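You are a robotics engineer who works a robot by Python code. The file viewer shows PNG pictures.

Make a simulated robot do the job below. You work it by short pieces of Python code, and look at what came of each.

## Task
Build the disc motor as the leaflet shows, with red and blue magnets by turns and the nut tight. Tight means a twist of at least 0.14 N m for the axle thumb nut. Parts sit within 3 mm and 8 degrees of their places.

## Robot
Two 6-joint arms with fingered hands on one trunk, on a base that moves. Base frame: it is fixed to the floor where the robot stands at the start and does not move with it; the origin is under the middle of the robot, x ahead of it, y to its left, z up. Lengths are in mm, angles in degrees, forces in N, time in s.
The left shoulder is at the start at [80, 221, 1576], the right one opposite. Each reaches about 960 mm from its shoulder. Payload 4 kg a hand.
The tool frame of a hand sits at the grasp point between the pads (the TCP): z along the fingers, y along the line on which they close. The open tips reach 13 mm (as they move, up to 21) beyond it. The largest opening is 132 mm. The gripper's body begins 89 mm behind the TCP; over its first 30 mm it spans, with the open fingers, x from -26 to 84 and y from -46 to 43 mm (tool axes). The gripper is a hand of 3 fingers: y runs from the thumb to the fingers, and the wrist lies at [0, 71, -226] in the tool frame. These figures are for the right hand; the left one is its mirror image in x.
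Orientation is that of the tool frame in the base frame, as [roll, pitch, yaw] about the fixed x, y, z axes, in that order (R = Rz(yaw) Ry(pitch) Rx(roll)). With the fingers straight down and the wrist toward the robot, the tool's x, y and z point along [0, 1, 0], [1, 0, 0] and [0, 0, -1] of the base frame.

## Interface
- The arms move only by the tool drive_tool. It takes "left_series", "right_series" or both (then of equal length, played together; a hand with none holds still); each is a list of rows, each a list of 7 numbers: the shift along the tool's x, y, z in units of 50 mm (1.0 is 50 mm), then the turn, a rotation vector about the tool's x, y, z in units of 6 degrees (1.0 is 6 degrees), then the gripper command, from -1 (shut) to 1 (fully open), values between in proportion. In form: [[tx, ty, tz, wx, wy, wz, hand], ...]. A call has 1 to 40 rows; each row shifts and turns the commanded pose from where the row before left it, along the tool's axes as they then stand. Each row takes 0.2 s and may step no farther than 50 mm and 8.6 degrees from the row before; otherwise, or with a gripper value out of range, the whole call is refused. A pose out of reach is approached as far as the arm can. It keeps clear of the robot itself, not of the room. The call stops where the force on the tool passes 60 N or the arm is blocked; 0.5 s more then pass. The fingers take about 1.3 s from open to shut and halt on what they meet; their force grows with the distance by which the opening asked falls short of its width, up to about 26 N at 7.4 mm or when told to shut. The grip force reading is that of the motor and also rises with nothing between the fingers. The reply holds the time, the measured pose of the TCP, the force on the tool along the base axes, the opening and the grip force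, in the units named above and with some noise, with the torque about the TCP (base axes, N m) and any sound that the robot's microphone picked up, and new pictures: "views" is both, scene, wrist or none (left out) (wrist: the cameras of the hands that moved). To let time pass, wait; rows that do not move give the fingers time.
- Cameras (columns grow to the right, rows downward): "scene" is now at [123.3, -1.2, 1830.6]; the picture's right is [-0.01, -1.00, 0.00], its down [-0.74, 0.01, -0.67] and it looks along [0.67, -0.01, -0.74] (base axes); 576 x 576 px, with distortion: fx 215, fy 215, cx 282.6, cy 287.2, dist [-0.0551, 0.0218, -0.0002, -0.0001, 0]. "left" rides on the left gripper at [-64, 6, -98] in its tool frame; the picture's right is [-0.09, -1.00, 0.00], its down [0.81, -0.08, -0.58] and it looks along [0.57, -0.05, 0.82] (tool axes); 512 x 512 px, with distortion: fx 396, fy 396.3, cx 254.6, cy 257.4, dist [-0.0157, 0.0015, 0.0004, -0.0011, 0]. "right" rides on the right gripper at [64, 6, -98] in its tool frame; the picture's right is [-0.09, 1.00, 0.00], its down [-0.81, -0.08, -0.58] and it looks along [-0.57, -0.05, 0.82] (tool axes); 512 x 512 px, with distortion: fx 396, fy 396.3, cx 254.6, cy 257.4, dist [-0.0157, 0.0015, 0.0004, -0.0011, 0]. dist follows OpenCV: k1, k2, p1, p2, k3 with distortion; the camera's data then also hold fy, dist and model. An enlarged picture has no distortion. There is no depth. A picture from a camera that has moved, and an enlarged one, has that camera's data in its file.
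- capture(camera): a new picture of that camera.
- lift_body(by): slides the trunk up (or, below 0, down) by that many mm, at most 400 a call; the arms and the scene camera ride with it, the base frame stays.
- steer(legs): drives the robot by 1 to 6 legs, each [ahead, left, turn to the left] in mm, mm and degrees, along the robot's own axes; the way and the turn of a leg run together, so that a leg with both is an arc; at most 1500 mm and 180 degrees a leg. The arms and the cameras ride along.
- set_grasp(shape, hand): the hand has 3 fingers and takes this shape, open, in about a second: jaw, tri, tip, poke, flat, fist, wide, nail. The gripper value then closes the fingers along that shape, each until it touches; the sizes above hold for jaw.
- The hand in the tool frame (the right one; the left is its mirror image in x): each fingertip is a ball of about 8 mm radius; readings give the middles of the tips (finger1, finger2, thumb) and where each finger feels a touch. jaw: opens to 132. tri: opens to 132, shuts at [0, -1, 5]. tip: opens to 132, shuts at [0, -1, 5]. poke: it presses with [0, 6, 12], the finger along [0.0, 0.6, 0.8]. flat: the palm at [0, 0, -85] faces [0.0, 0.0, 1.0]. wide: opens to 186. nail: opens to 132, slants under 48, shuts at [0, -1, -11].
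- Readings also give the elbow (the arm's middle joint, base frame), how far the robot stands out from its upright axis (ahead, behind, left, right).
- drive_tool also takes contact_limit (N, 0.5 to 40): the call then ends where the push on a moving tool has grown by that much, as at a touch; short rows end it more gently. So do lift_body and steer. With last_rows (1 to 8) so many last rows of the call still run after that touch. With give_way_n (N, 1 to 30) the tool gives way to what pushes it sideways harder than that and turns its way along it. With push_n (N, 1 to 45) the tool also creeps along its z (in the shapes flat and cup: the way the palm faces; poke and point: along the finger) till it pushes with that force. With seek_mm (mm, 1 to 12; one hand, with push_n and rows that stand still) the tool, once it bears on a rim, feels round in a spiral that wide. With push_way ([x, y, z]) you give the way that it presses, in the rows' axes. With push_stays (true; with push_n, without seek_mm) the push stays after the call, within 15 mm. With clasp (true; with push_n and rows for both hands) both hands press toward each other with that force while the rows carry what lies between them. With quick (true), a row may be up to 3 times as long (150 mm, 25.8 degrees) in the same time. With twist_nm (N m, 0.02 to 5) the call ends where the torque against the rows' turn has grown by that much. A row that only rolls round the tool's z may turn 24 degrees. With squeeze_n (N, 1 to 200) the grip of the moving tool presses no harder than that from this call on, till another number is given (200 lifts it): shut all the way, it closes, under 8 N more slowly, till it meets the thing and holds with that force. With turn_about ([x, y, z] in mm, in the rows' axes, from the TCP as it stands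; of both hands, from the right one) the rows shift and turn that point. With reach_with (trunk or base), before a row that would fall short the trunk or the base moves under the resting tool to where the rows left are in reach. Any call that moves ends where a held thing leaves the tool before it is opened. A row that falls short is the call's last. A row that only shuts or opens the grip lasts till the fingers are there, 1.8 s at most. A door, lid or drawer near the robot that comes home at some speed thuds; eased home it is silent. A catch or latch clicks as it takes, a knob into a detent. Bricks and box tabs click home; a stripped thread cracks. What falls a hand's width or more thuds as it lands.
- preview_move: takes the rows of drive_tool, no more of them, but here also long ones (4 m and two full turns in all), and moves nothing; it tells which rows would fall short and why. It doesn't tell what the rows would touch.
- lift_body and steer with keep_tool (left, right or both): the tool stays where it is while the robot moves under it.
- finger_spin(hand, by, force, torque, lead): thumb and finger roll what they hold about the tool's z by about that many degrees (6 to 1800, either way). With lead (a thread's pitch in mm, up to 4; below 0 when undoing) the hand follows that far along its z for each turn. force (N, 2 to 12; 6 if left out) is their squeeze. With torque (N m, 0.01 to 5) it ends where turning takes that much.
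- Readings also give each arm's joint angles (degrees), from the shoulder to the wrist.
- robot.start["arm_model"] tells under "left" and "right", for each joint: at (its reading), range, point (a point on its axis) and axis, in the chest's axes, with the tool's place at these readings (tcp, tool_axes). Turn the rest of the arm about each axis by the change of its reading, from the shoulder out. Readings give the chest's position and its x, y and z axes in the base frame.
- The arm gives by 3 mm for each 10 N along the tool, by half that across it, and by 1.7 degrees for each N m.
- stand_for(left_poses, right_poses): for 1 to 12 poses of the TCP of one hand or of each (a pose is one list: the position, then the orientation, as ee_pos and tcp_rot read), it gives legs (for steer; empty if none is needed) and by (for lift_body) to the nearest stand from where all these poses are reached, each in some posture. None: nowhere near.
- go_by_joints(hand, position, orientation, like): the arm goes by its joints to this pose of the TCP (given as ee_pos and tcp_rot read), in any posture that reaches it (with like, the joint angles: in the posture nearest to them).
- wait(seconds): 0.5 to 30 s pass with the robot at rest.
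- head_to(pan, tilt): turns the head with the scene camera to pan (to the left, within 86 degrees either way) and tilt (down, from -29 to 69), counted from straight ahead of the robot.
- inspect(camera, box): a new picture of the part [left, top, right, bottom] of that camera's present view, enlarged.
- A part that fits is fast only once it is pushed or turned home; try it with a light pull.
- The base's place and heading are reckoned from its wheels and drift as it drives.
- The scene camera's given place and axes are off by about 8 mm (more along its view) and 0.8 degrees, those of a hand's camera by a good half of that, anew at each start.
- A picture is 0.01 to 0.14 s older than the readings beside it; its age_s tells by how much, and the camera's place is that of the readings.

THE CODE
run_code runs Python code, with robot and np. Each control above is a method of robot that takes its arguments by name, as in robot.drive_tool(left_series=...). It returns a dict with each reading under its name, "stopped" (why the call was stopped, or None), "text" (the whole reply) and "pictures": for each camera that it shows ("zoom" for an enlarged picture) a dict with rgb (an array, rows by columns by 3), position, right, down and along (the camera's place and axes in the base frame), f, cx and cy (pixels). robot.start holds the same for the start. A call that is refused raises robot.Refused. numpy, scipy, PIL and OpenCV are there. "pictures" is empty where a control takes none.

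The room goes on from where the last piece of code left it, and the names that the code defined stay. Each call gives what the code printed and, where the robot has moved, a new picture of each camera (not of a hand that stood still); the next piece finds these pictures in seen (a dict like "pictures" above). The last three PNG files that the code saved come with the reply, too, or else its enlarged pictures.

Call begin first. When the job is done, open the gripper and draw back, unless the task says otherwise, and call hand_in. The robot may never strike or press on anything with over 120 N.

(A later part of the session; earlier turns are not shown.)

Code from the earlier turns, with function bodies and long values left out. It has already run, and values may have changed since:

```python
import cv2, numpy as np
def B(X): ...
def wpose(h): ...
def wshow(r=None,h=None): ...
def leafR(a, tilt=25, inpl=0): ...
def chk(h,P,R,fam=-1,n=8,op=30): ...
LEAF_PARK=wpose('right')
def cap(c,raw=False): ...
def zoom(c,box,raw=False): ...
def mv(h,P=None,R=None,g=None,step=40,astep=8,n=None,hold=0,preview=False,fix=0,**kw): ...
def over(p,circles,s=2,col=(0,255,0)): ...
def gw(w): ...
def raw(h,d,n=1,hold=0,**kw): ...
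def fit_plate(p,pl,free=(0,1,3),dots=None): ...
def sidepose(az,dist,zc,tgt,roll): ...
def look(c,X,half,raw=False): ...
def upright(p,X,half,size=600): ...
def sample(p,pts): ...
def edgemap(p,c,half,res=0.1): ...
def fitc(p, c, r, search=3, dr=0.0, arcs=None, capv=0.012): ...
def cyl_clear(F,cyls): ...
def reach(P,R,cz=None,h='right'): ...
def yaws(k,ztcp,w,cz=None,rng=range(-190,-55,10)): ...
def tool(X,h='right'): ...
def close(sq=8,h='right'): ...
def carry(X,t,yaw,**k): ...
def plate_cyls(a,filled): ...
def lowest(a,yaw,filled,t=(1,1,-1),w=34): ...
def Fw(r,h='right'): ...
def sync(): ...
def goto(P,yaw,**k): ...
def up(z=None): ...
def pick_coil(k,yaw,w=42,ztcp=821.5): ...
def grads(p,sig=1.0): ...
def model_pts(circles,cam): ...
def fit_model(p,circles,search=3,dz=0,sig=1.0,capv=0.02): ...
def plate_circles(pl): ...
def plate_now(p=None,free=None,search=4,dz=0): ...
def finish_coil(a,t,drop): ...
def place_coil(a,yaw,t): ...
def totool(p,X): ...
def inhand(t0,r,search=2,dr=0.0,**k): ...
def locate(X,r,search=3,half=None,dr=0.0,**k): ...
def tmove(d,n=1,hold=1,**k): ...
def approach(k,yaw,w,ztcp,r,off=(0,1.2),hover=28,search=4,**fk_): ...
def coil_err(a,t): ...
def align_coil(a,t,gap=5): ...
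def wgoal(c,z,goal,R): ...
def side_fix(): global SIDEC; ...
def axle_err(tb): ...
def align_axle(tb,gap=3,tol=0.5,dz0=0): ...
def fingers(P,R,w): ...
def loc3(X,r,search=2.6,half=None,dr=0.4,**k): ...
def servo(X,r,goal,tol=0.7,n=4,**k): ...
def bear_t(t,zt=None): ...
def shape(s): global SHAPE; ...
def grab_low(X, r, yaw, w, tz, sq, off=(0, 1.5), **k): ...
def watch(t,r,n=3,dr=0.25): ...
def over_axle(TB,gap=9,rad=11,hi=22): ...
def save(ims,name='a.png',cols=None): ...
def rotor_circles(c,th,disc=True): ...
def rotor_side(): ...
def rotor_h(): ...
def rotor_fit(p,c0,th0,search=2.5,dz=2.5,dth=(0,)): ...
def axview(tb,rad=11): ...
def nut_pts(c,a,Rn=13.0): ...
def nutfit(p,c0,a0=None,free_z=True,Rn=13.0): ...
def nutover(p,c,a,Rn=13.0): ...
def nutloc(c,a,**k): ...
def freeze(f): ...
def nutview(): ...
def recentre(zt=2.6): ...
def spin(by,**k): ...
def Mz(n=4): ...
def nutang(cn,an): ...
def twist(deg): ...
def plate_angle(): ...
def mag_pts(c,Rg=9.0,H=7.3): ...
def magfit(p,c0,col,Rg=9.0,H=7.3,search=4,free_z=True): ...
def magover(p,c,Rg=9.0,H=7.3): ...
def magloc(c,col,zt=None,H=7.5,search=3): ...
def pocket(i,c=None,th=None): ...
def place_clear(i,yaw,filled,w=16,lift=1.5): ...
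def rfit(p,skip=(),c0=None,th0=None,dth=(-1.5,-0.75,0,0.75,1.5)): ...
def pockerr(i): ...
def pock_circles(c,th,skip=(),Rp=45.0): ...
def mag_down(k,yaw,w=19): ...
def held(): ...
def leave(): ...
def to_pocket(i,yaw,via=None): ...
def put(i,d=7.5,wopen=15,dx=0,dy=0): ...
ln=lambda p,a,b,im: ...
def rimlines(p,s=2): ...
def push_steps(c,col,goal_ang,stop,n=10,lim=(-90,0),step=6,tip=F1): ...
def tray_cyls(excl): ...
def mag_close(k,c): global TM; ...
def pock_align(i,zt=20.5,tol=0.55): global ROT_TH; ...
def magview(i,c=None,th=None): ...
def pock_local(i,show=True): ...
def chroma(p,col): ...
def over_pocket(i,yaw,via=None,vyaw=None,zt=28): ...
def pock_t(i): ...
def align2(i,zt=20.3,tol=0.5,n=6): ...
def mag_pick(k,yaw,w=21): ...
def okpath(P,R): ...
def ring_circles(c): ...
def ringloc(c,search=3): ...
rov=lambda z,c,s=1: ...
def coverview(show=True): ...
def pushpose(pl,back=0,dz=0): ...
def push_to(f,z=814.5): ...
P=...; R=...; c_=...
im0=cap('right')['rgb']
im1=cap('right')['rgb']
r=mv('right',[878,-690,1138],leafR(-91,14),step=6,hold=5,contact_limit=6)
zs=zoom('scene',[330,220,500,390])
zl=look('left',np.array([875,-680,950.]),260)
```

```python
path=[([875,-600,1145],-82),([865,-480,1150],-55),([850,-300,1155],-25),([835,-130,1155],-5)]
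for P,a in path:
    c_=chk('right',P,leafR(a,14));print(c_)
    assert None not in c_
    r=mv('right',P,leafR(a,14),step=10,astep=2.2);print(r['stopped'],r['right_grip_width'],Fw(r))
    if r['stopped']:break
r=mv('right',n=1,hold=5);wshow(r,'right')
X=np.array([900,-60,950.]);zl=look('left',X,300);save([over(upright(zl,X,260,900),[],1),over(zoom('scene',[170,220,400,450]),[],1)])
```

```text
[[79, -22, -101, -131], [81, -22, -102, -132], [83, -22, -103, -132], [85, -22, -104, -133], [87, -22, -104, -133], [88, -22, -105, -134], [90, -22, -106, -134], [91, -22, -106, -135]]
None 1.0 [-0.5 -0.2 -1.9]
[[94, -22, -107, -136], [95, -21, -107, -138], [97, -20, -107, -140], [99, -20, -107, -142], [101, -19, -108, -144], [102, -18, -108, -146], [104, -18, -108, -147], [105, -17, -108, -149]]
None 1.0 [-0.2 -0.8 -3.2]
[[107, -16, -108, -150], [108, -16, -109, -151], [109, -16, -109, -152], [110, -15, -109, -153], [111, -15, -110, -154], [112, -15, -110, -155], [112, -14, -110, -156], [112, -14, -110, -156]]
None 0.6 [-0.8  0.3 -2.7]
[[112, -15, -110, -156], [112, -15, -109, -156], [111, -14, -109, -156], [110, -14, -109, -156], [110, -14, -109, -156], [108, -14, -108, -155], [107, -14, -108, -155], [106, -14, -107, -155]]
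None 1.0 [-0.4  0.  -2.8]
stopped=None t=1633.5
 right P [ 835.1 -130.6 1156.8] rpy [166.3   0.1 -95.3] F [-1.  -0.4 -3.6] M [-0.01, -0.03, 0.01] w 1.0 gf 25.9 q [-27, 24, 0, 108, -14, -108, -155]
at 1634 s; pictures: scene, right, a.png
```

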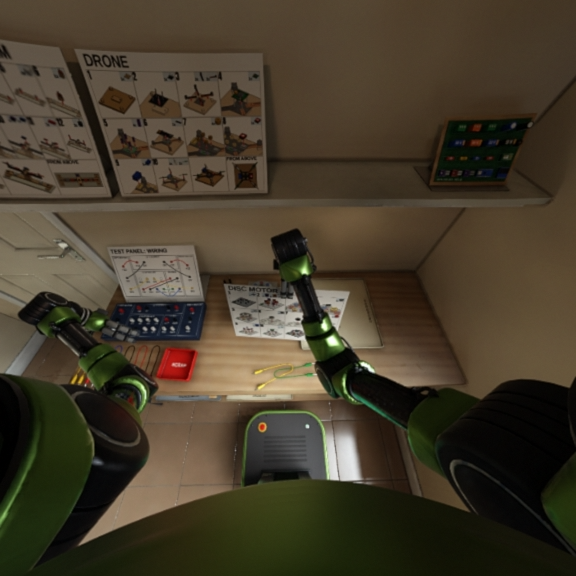

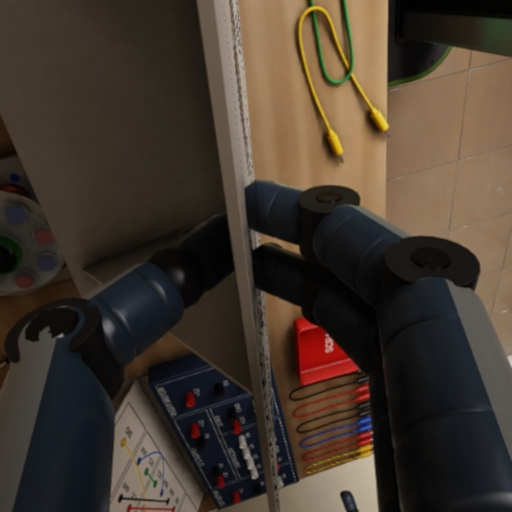

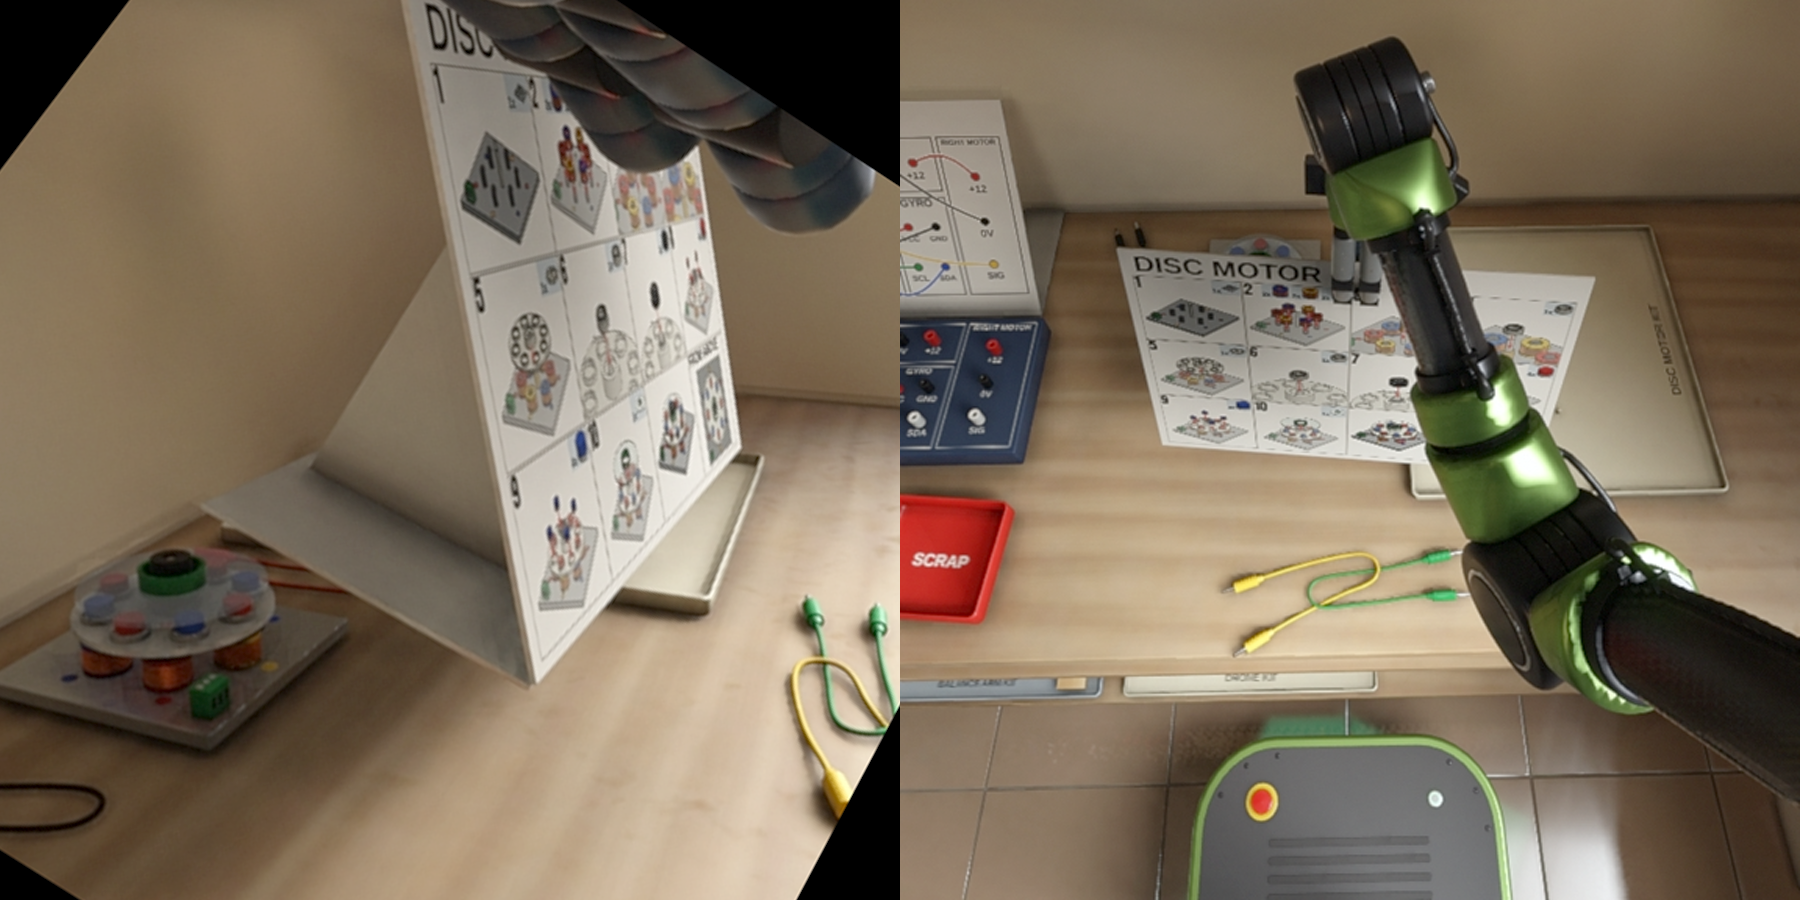

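```python
A=1.0;x0=762.0
for P in([818,33,1152],[815.2,33,1092]):
    c_=chk('right',P,leafR(A,14));print(c_);assert None not in c_
    r=mv('right',P,leafR(A,14),step=8,astep=2,hold=4,contact_limit=4);print(r['stopped'],Fw(r))
    assert not r['stopped']
X=np.array([890,60,860.]);zl=look('left',X,260);save([over(upright(zl,X,220,900),[],1),over(zoom('scene',[170,220,400,450]),[],1)])
```

```text
[[105, -15, -107, -154], [103, -15, -106, -153], [101, -16, -106, -151], [99, -16, -105, -150], [96, -16, -105, -149], [94, -17, -104, -147], [91, -17, -103, -146], [88, -17, -102, -145]]
None [-0.3 -0.  -3. ]
[[88, -17, -101, -145], [87, -17, -100, -144], [87, -17, -99, -144], [86, -17, -98, -144], [86, -17, -97, -144], [85, -17, -96, -143], [84, -17, -95, -143], [84, -17, -94, -143]]
None [ 0.5 -0.1 -2.9]
at 1644 s; pictures: scene, right, a.png
```

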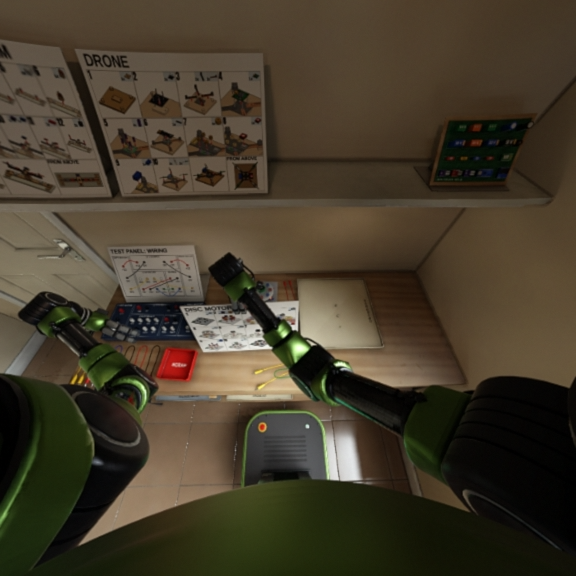

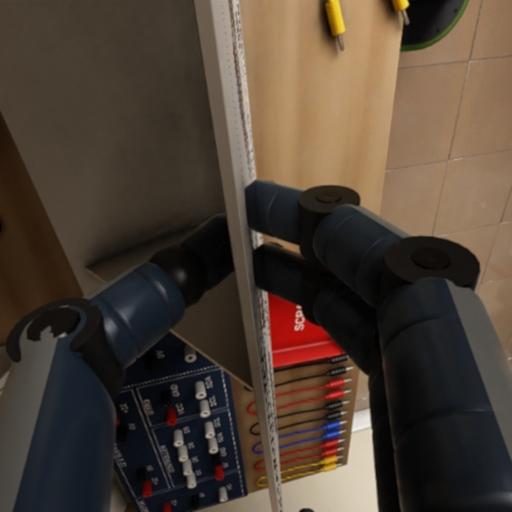

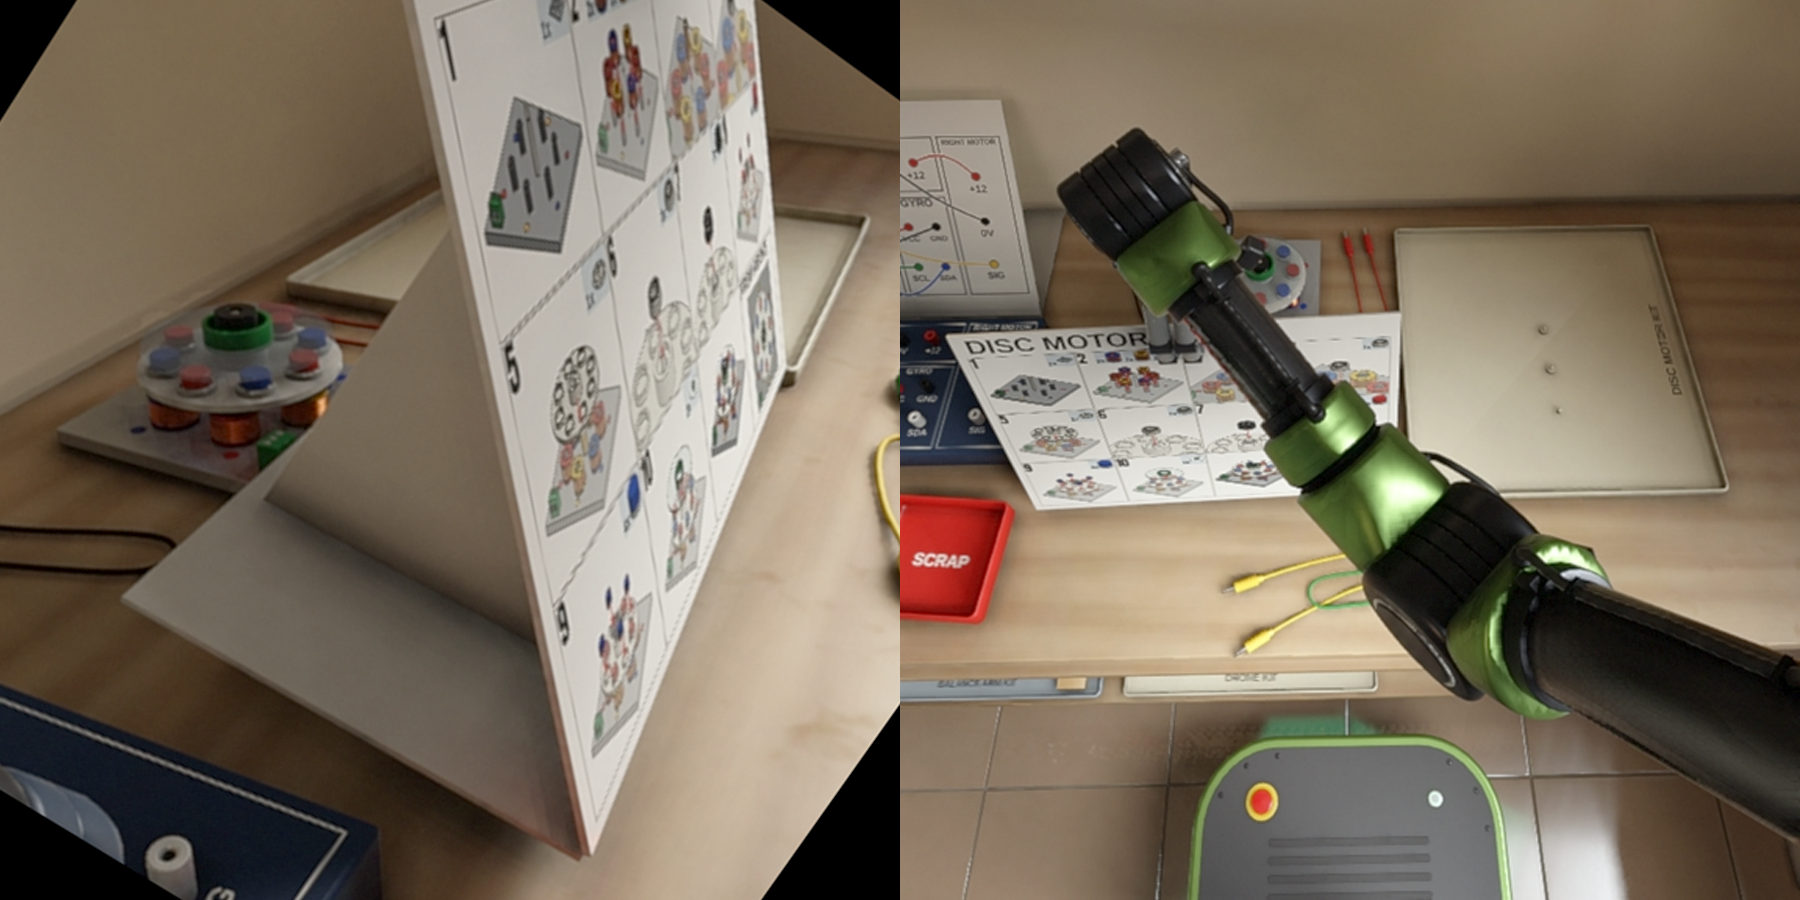

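```python
A=-0.3
r=mv('right',[815.2,33,1085],leafR(A,14),step=4,astep=0.5,hold=3,contact_limit=3)
r=mv('right',[815.2,33,1071],leafR(A,14),step=2,hold=3,contact_limit=1.8);print(r['stopped'],wpose('right')[0],Fw(r))
for th,tl in[(17,15),(23,17),(27,18),(29.3,18)]:
    t=np.radians(th)
    r=mv('right',[x0+274*np.sin(t),33,805+274*np.cos(t)],leafR(A,tl),step=5,hold=2,contact_limit=6);print(th,r['stopped'],wpose('right')[0],Fw(r),r.get('sound'))
    if r['stopped']:break
X=np.array([900,60,850.]);zl=look('left',X,260);save([over(upright(zl,X,200,900),[],1),over(zoom('scene',[170,220,400,450]),[],1)])
```

```text
None [ 813.5   32.5 1070.6] [ 0.1  0.1 -2.2]
17 None [ 842.6   32.6 1067.1] [ 0.1  0.  -2. ] None
23 None [ 870.8   33.8 1057.9] [ 0.8 -0.8  0.5] None
27 None [ 887.7   32.1 1049.5] [1.3 0.7 1.6] None
29.3 None [ 893.4   33.2 1044.3] [ 0.7 -1.1 -0.3] None
at 1655 s; pictures: scene, right, a.png
```

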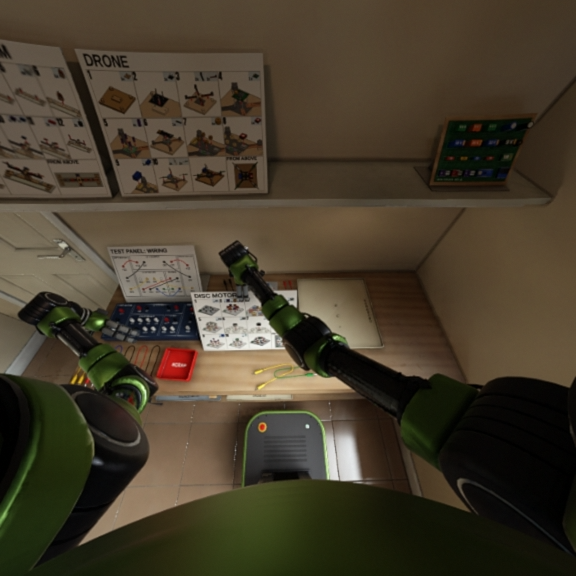

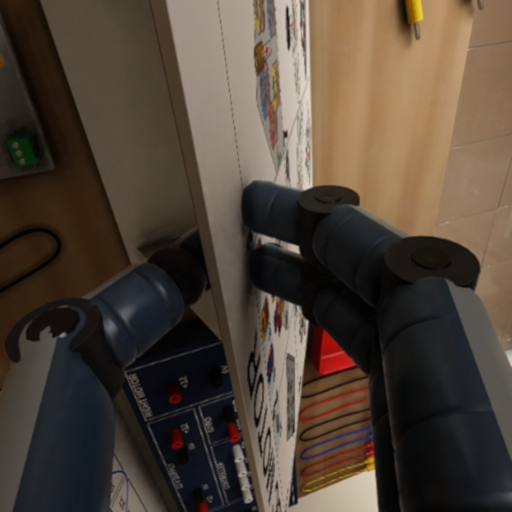

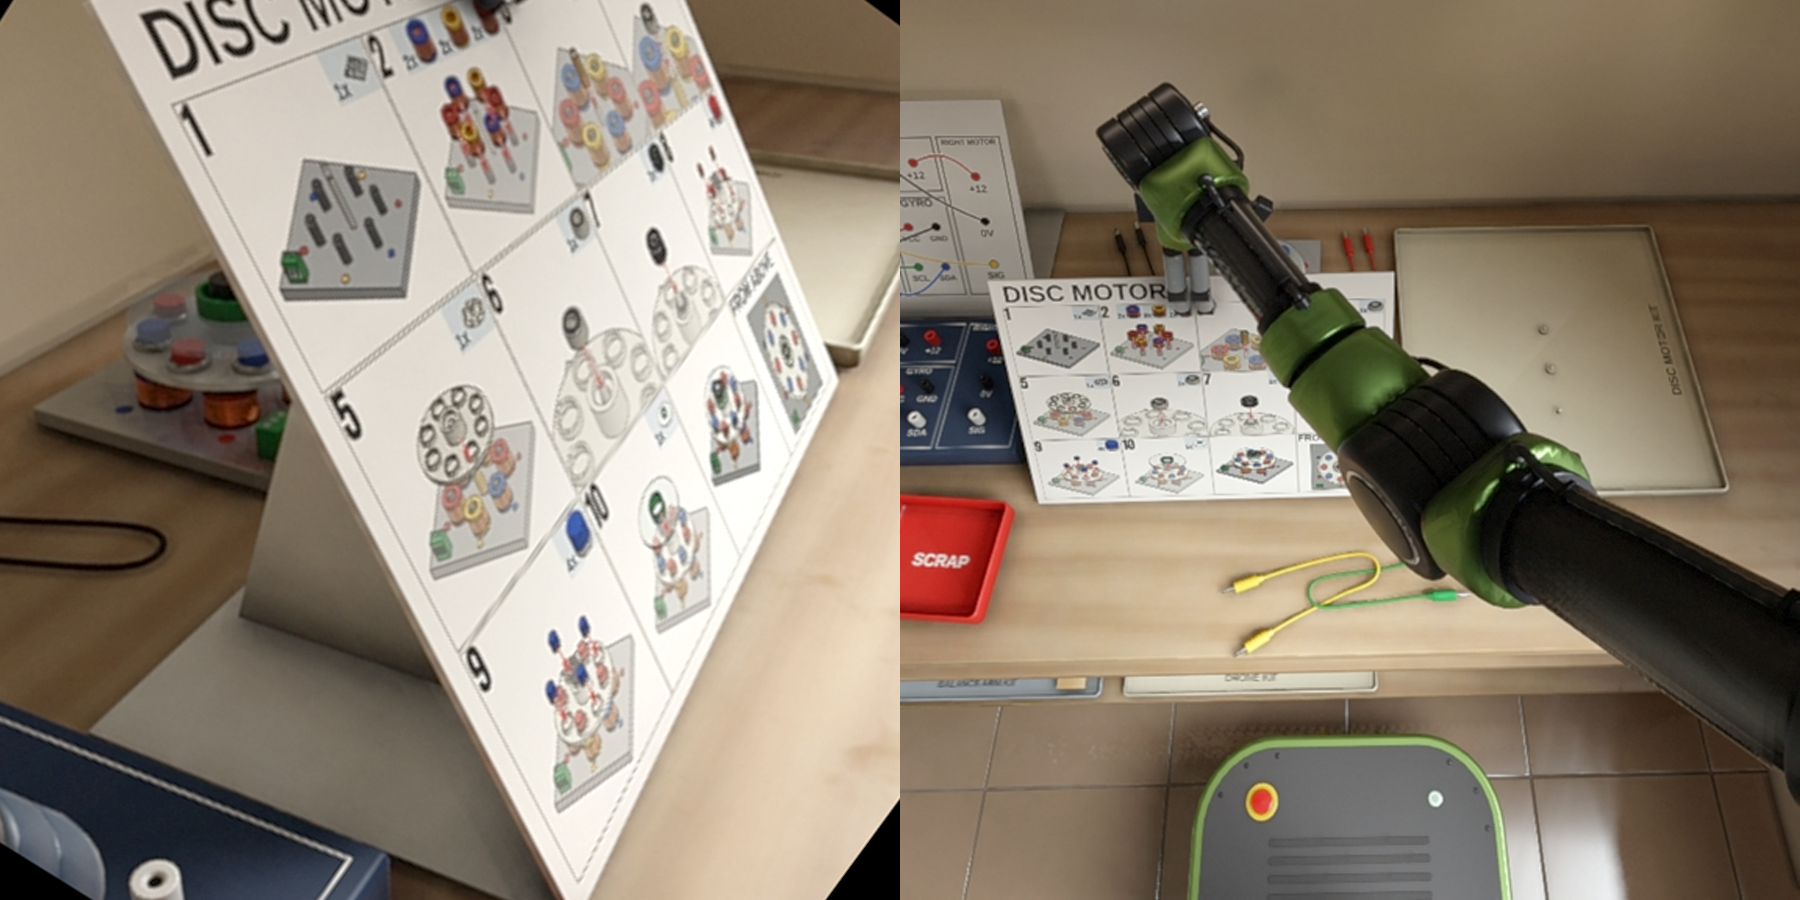

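```python
r=mv('right',g=-0.75,n=1);r=mv('right',g=-0.4,n=1,hold=2);print(r.get('sound'),r.get('right_touch'))
r=mv('right',[905,33,1085],leafR(A,14),step=8,contact_limit=3);print(r['stopped'])
r=mv('right',[895,33,1120],leafR(A,10),step=8,contact_limit=3);print(r['stopped'])
assert not r['stopped']
for P,R in(([800,-60,1135],leafR(-8,14)),([760,-330,1120],leafR(-30,14))):
    c_=chk('right',P,R);print(c_);assert None not in c_
    r=mv('right',P,R,step=20,astep=5)
r=mv('right',g=1,n=1,hold=2);wshow()
zs=zoom('scene',[60,210,480,420]);save([over(zs,[],2)])
X=np.array([1066,-11,840.]);save([over(upright(look('left',X,130),X,110,900),[],1)],'b.png')
sc5=cap('scene')
for nm in('sc4','sc_'):
    if nm in globals(): print(nm,globals()[nm]['position'])
print(sc5['position'])
```

```text
None None
None
None
[[77, -18, -91, -145], [81, -18, -94, -145], [85, -18, -96, -145], [89, -18, -98, -145], [93, -18, -101, -145], [96, -18, -103, -145], [100, -18, -105, -145], [103, -19, -107, -145]]
[[108, -19, -107, -145], [112, -18, -108, -146], [115, -18, -109, -147], [119, -18, -110, -148], [121, -17, -110, -150], [124, -17, -110, -151], [125, -16, -110, -153], [127, -15, -109, -155]]

 left P [ 731.3  403.  1072.5] rpy [130.1 -16.1 -22.1] F [ 0.2 -0.7  0.1] M [-0.01, -0.01, -0.01] w 131.8 gf 0.0 q [54, 28, 0, 78, 19, -111, -161]
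 right P [ 757.9 -329.6 1124.4] rpy [ 165.7   -0.4 -120. ] F [ 0.2 -0.3  1. ] M [0.01, -0.02, 0.01] w 131.1 gf 0.1 q [-3, 5, 0, 128, -15, -111, -155]
sc4 [ 427.4 -120.  1820.5]
sc_ [ 120.5    1.5 1830.2]
[ 431.6 -117.9 1767.7]
at 1668 s; pictures: scene, right, a.png, b.png
```

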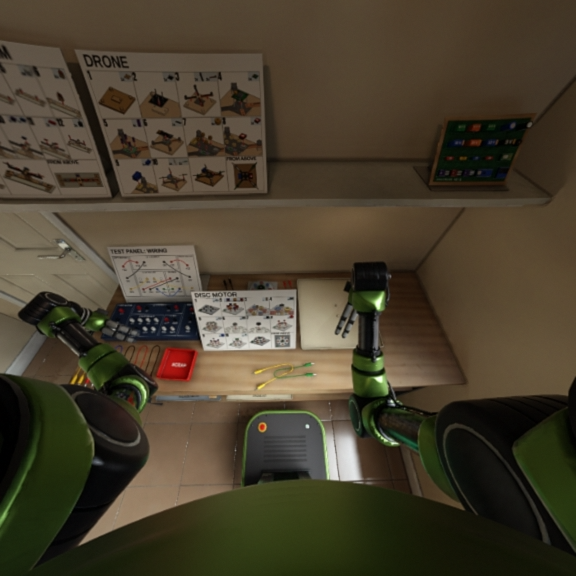

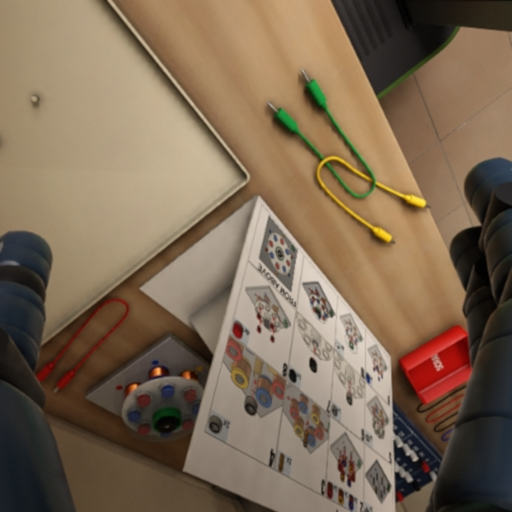

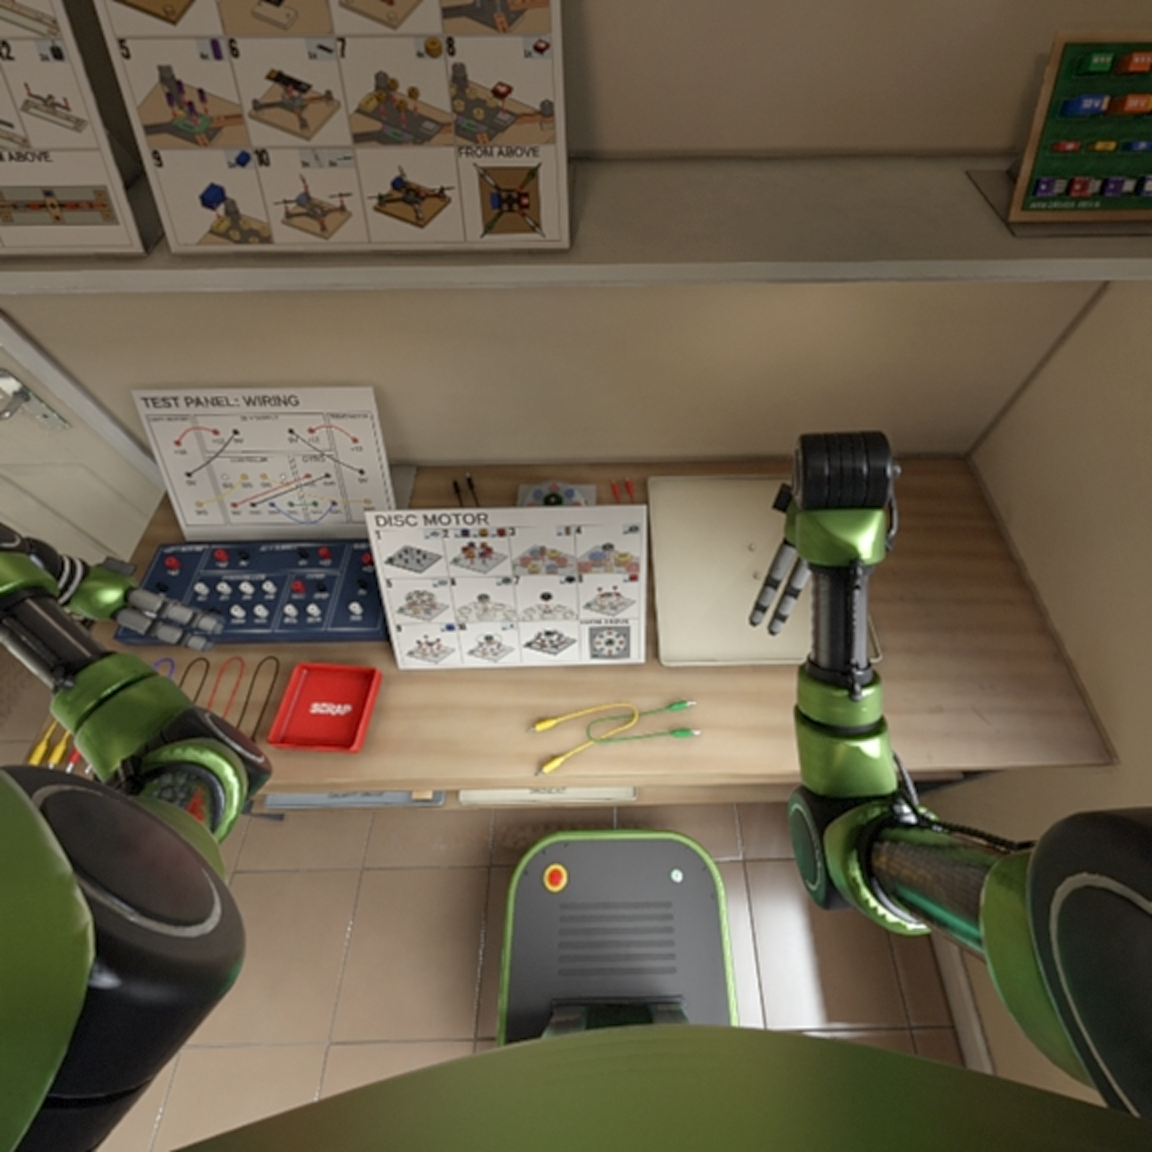

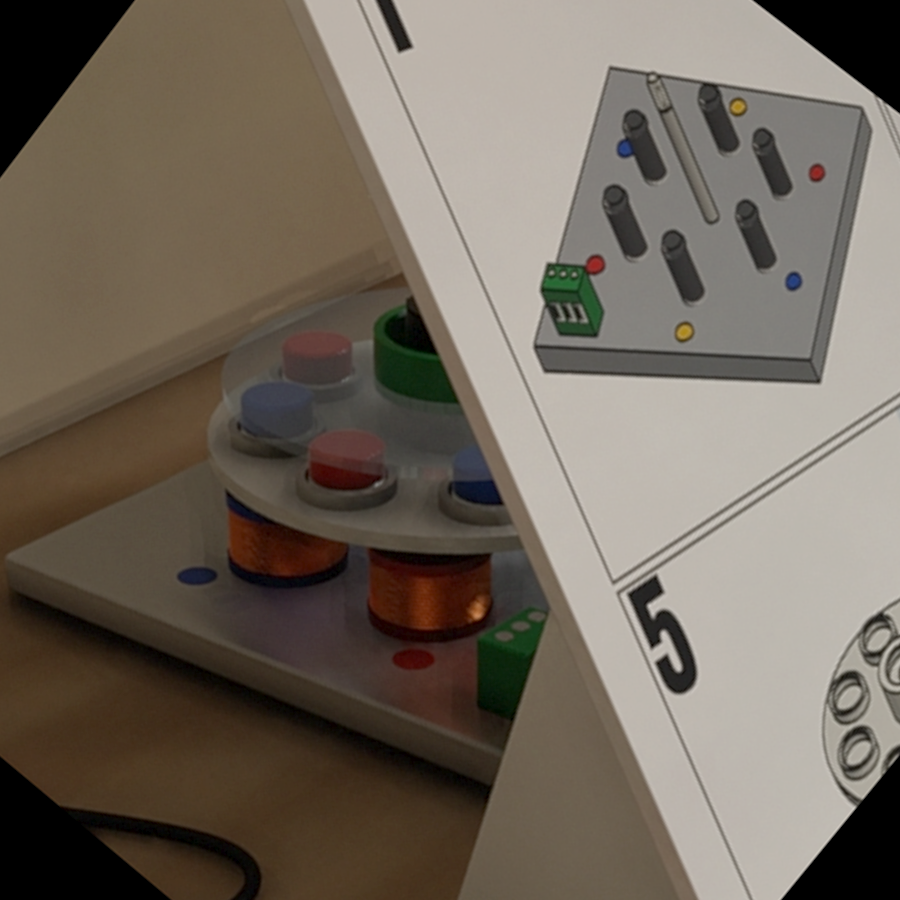

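```python
from PIL import Image
r = robot.capture(camera="scene")
p = r["pictures"]["scene"]
Image.fromarray(p["rgb"]).resize((1152,1152), Image.LANCZOS).save("final_scene.png")
print(r["text"][:1500])
# project the motor's place for an enlarged view
P = np.array([1066,-12,900.0])
print(p["position"], p["along"])
```

```text
taken
[1222.6 -595.5 1767.7] [ 0.3  0.5 -0.8]
at 1668 s; pictures: final_scene.png
```

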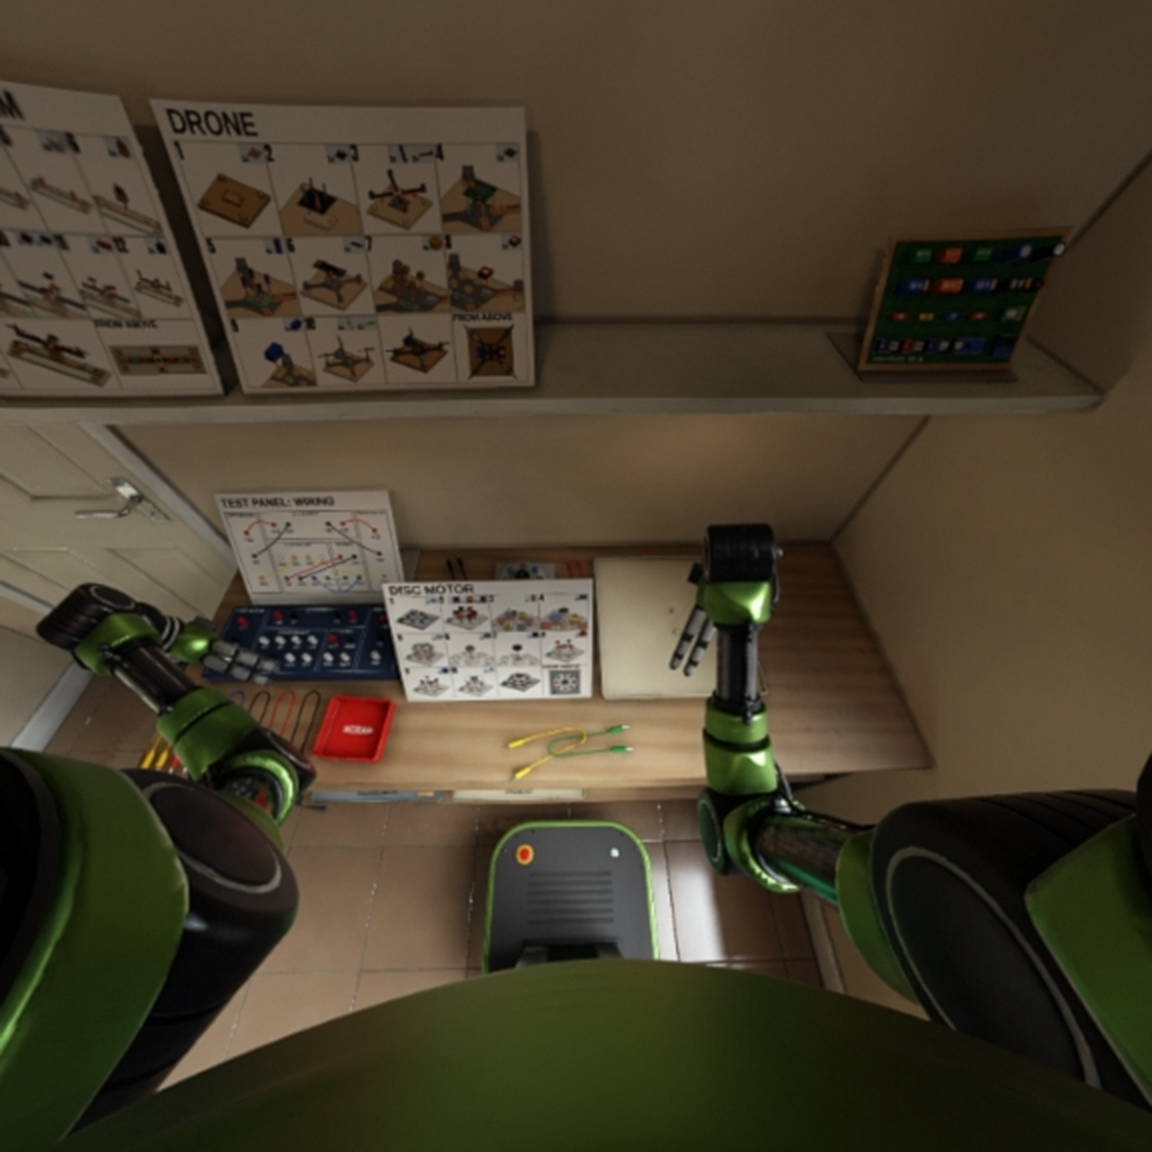

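Request:
hand_in()

```text
Handed in.
```

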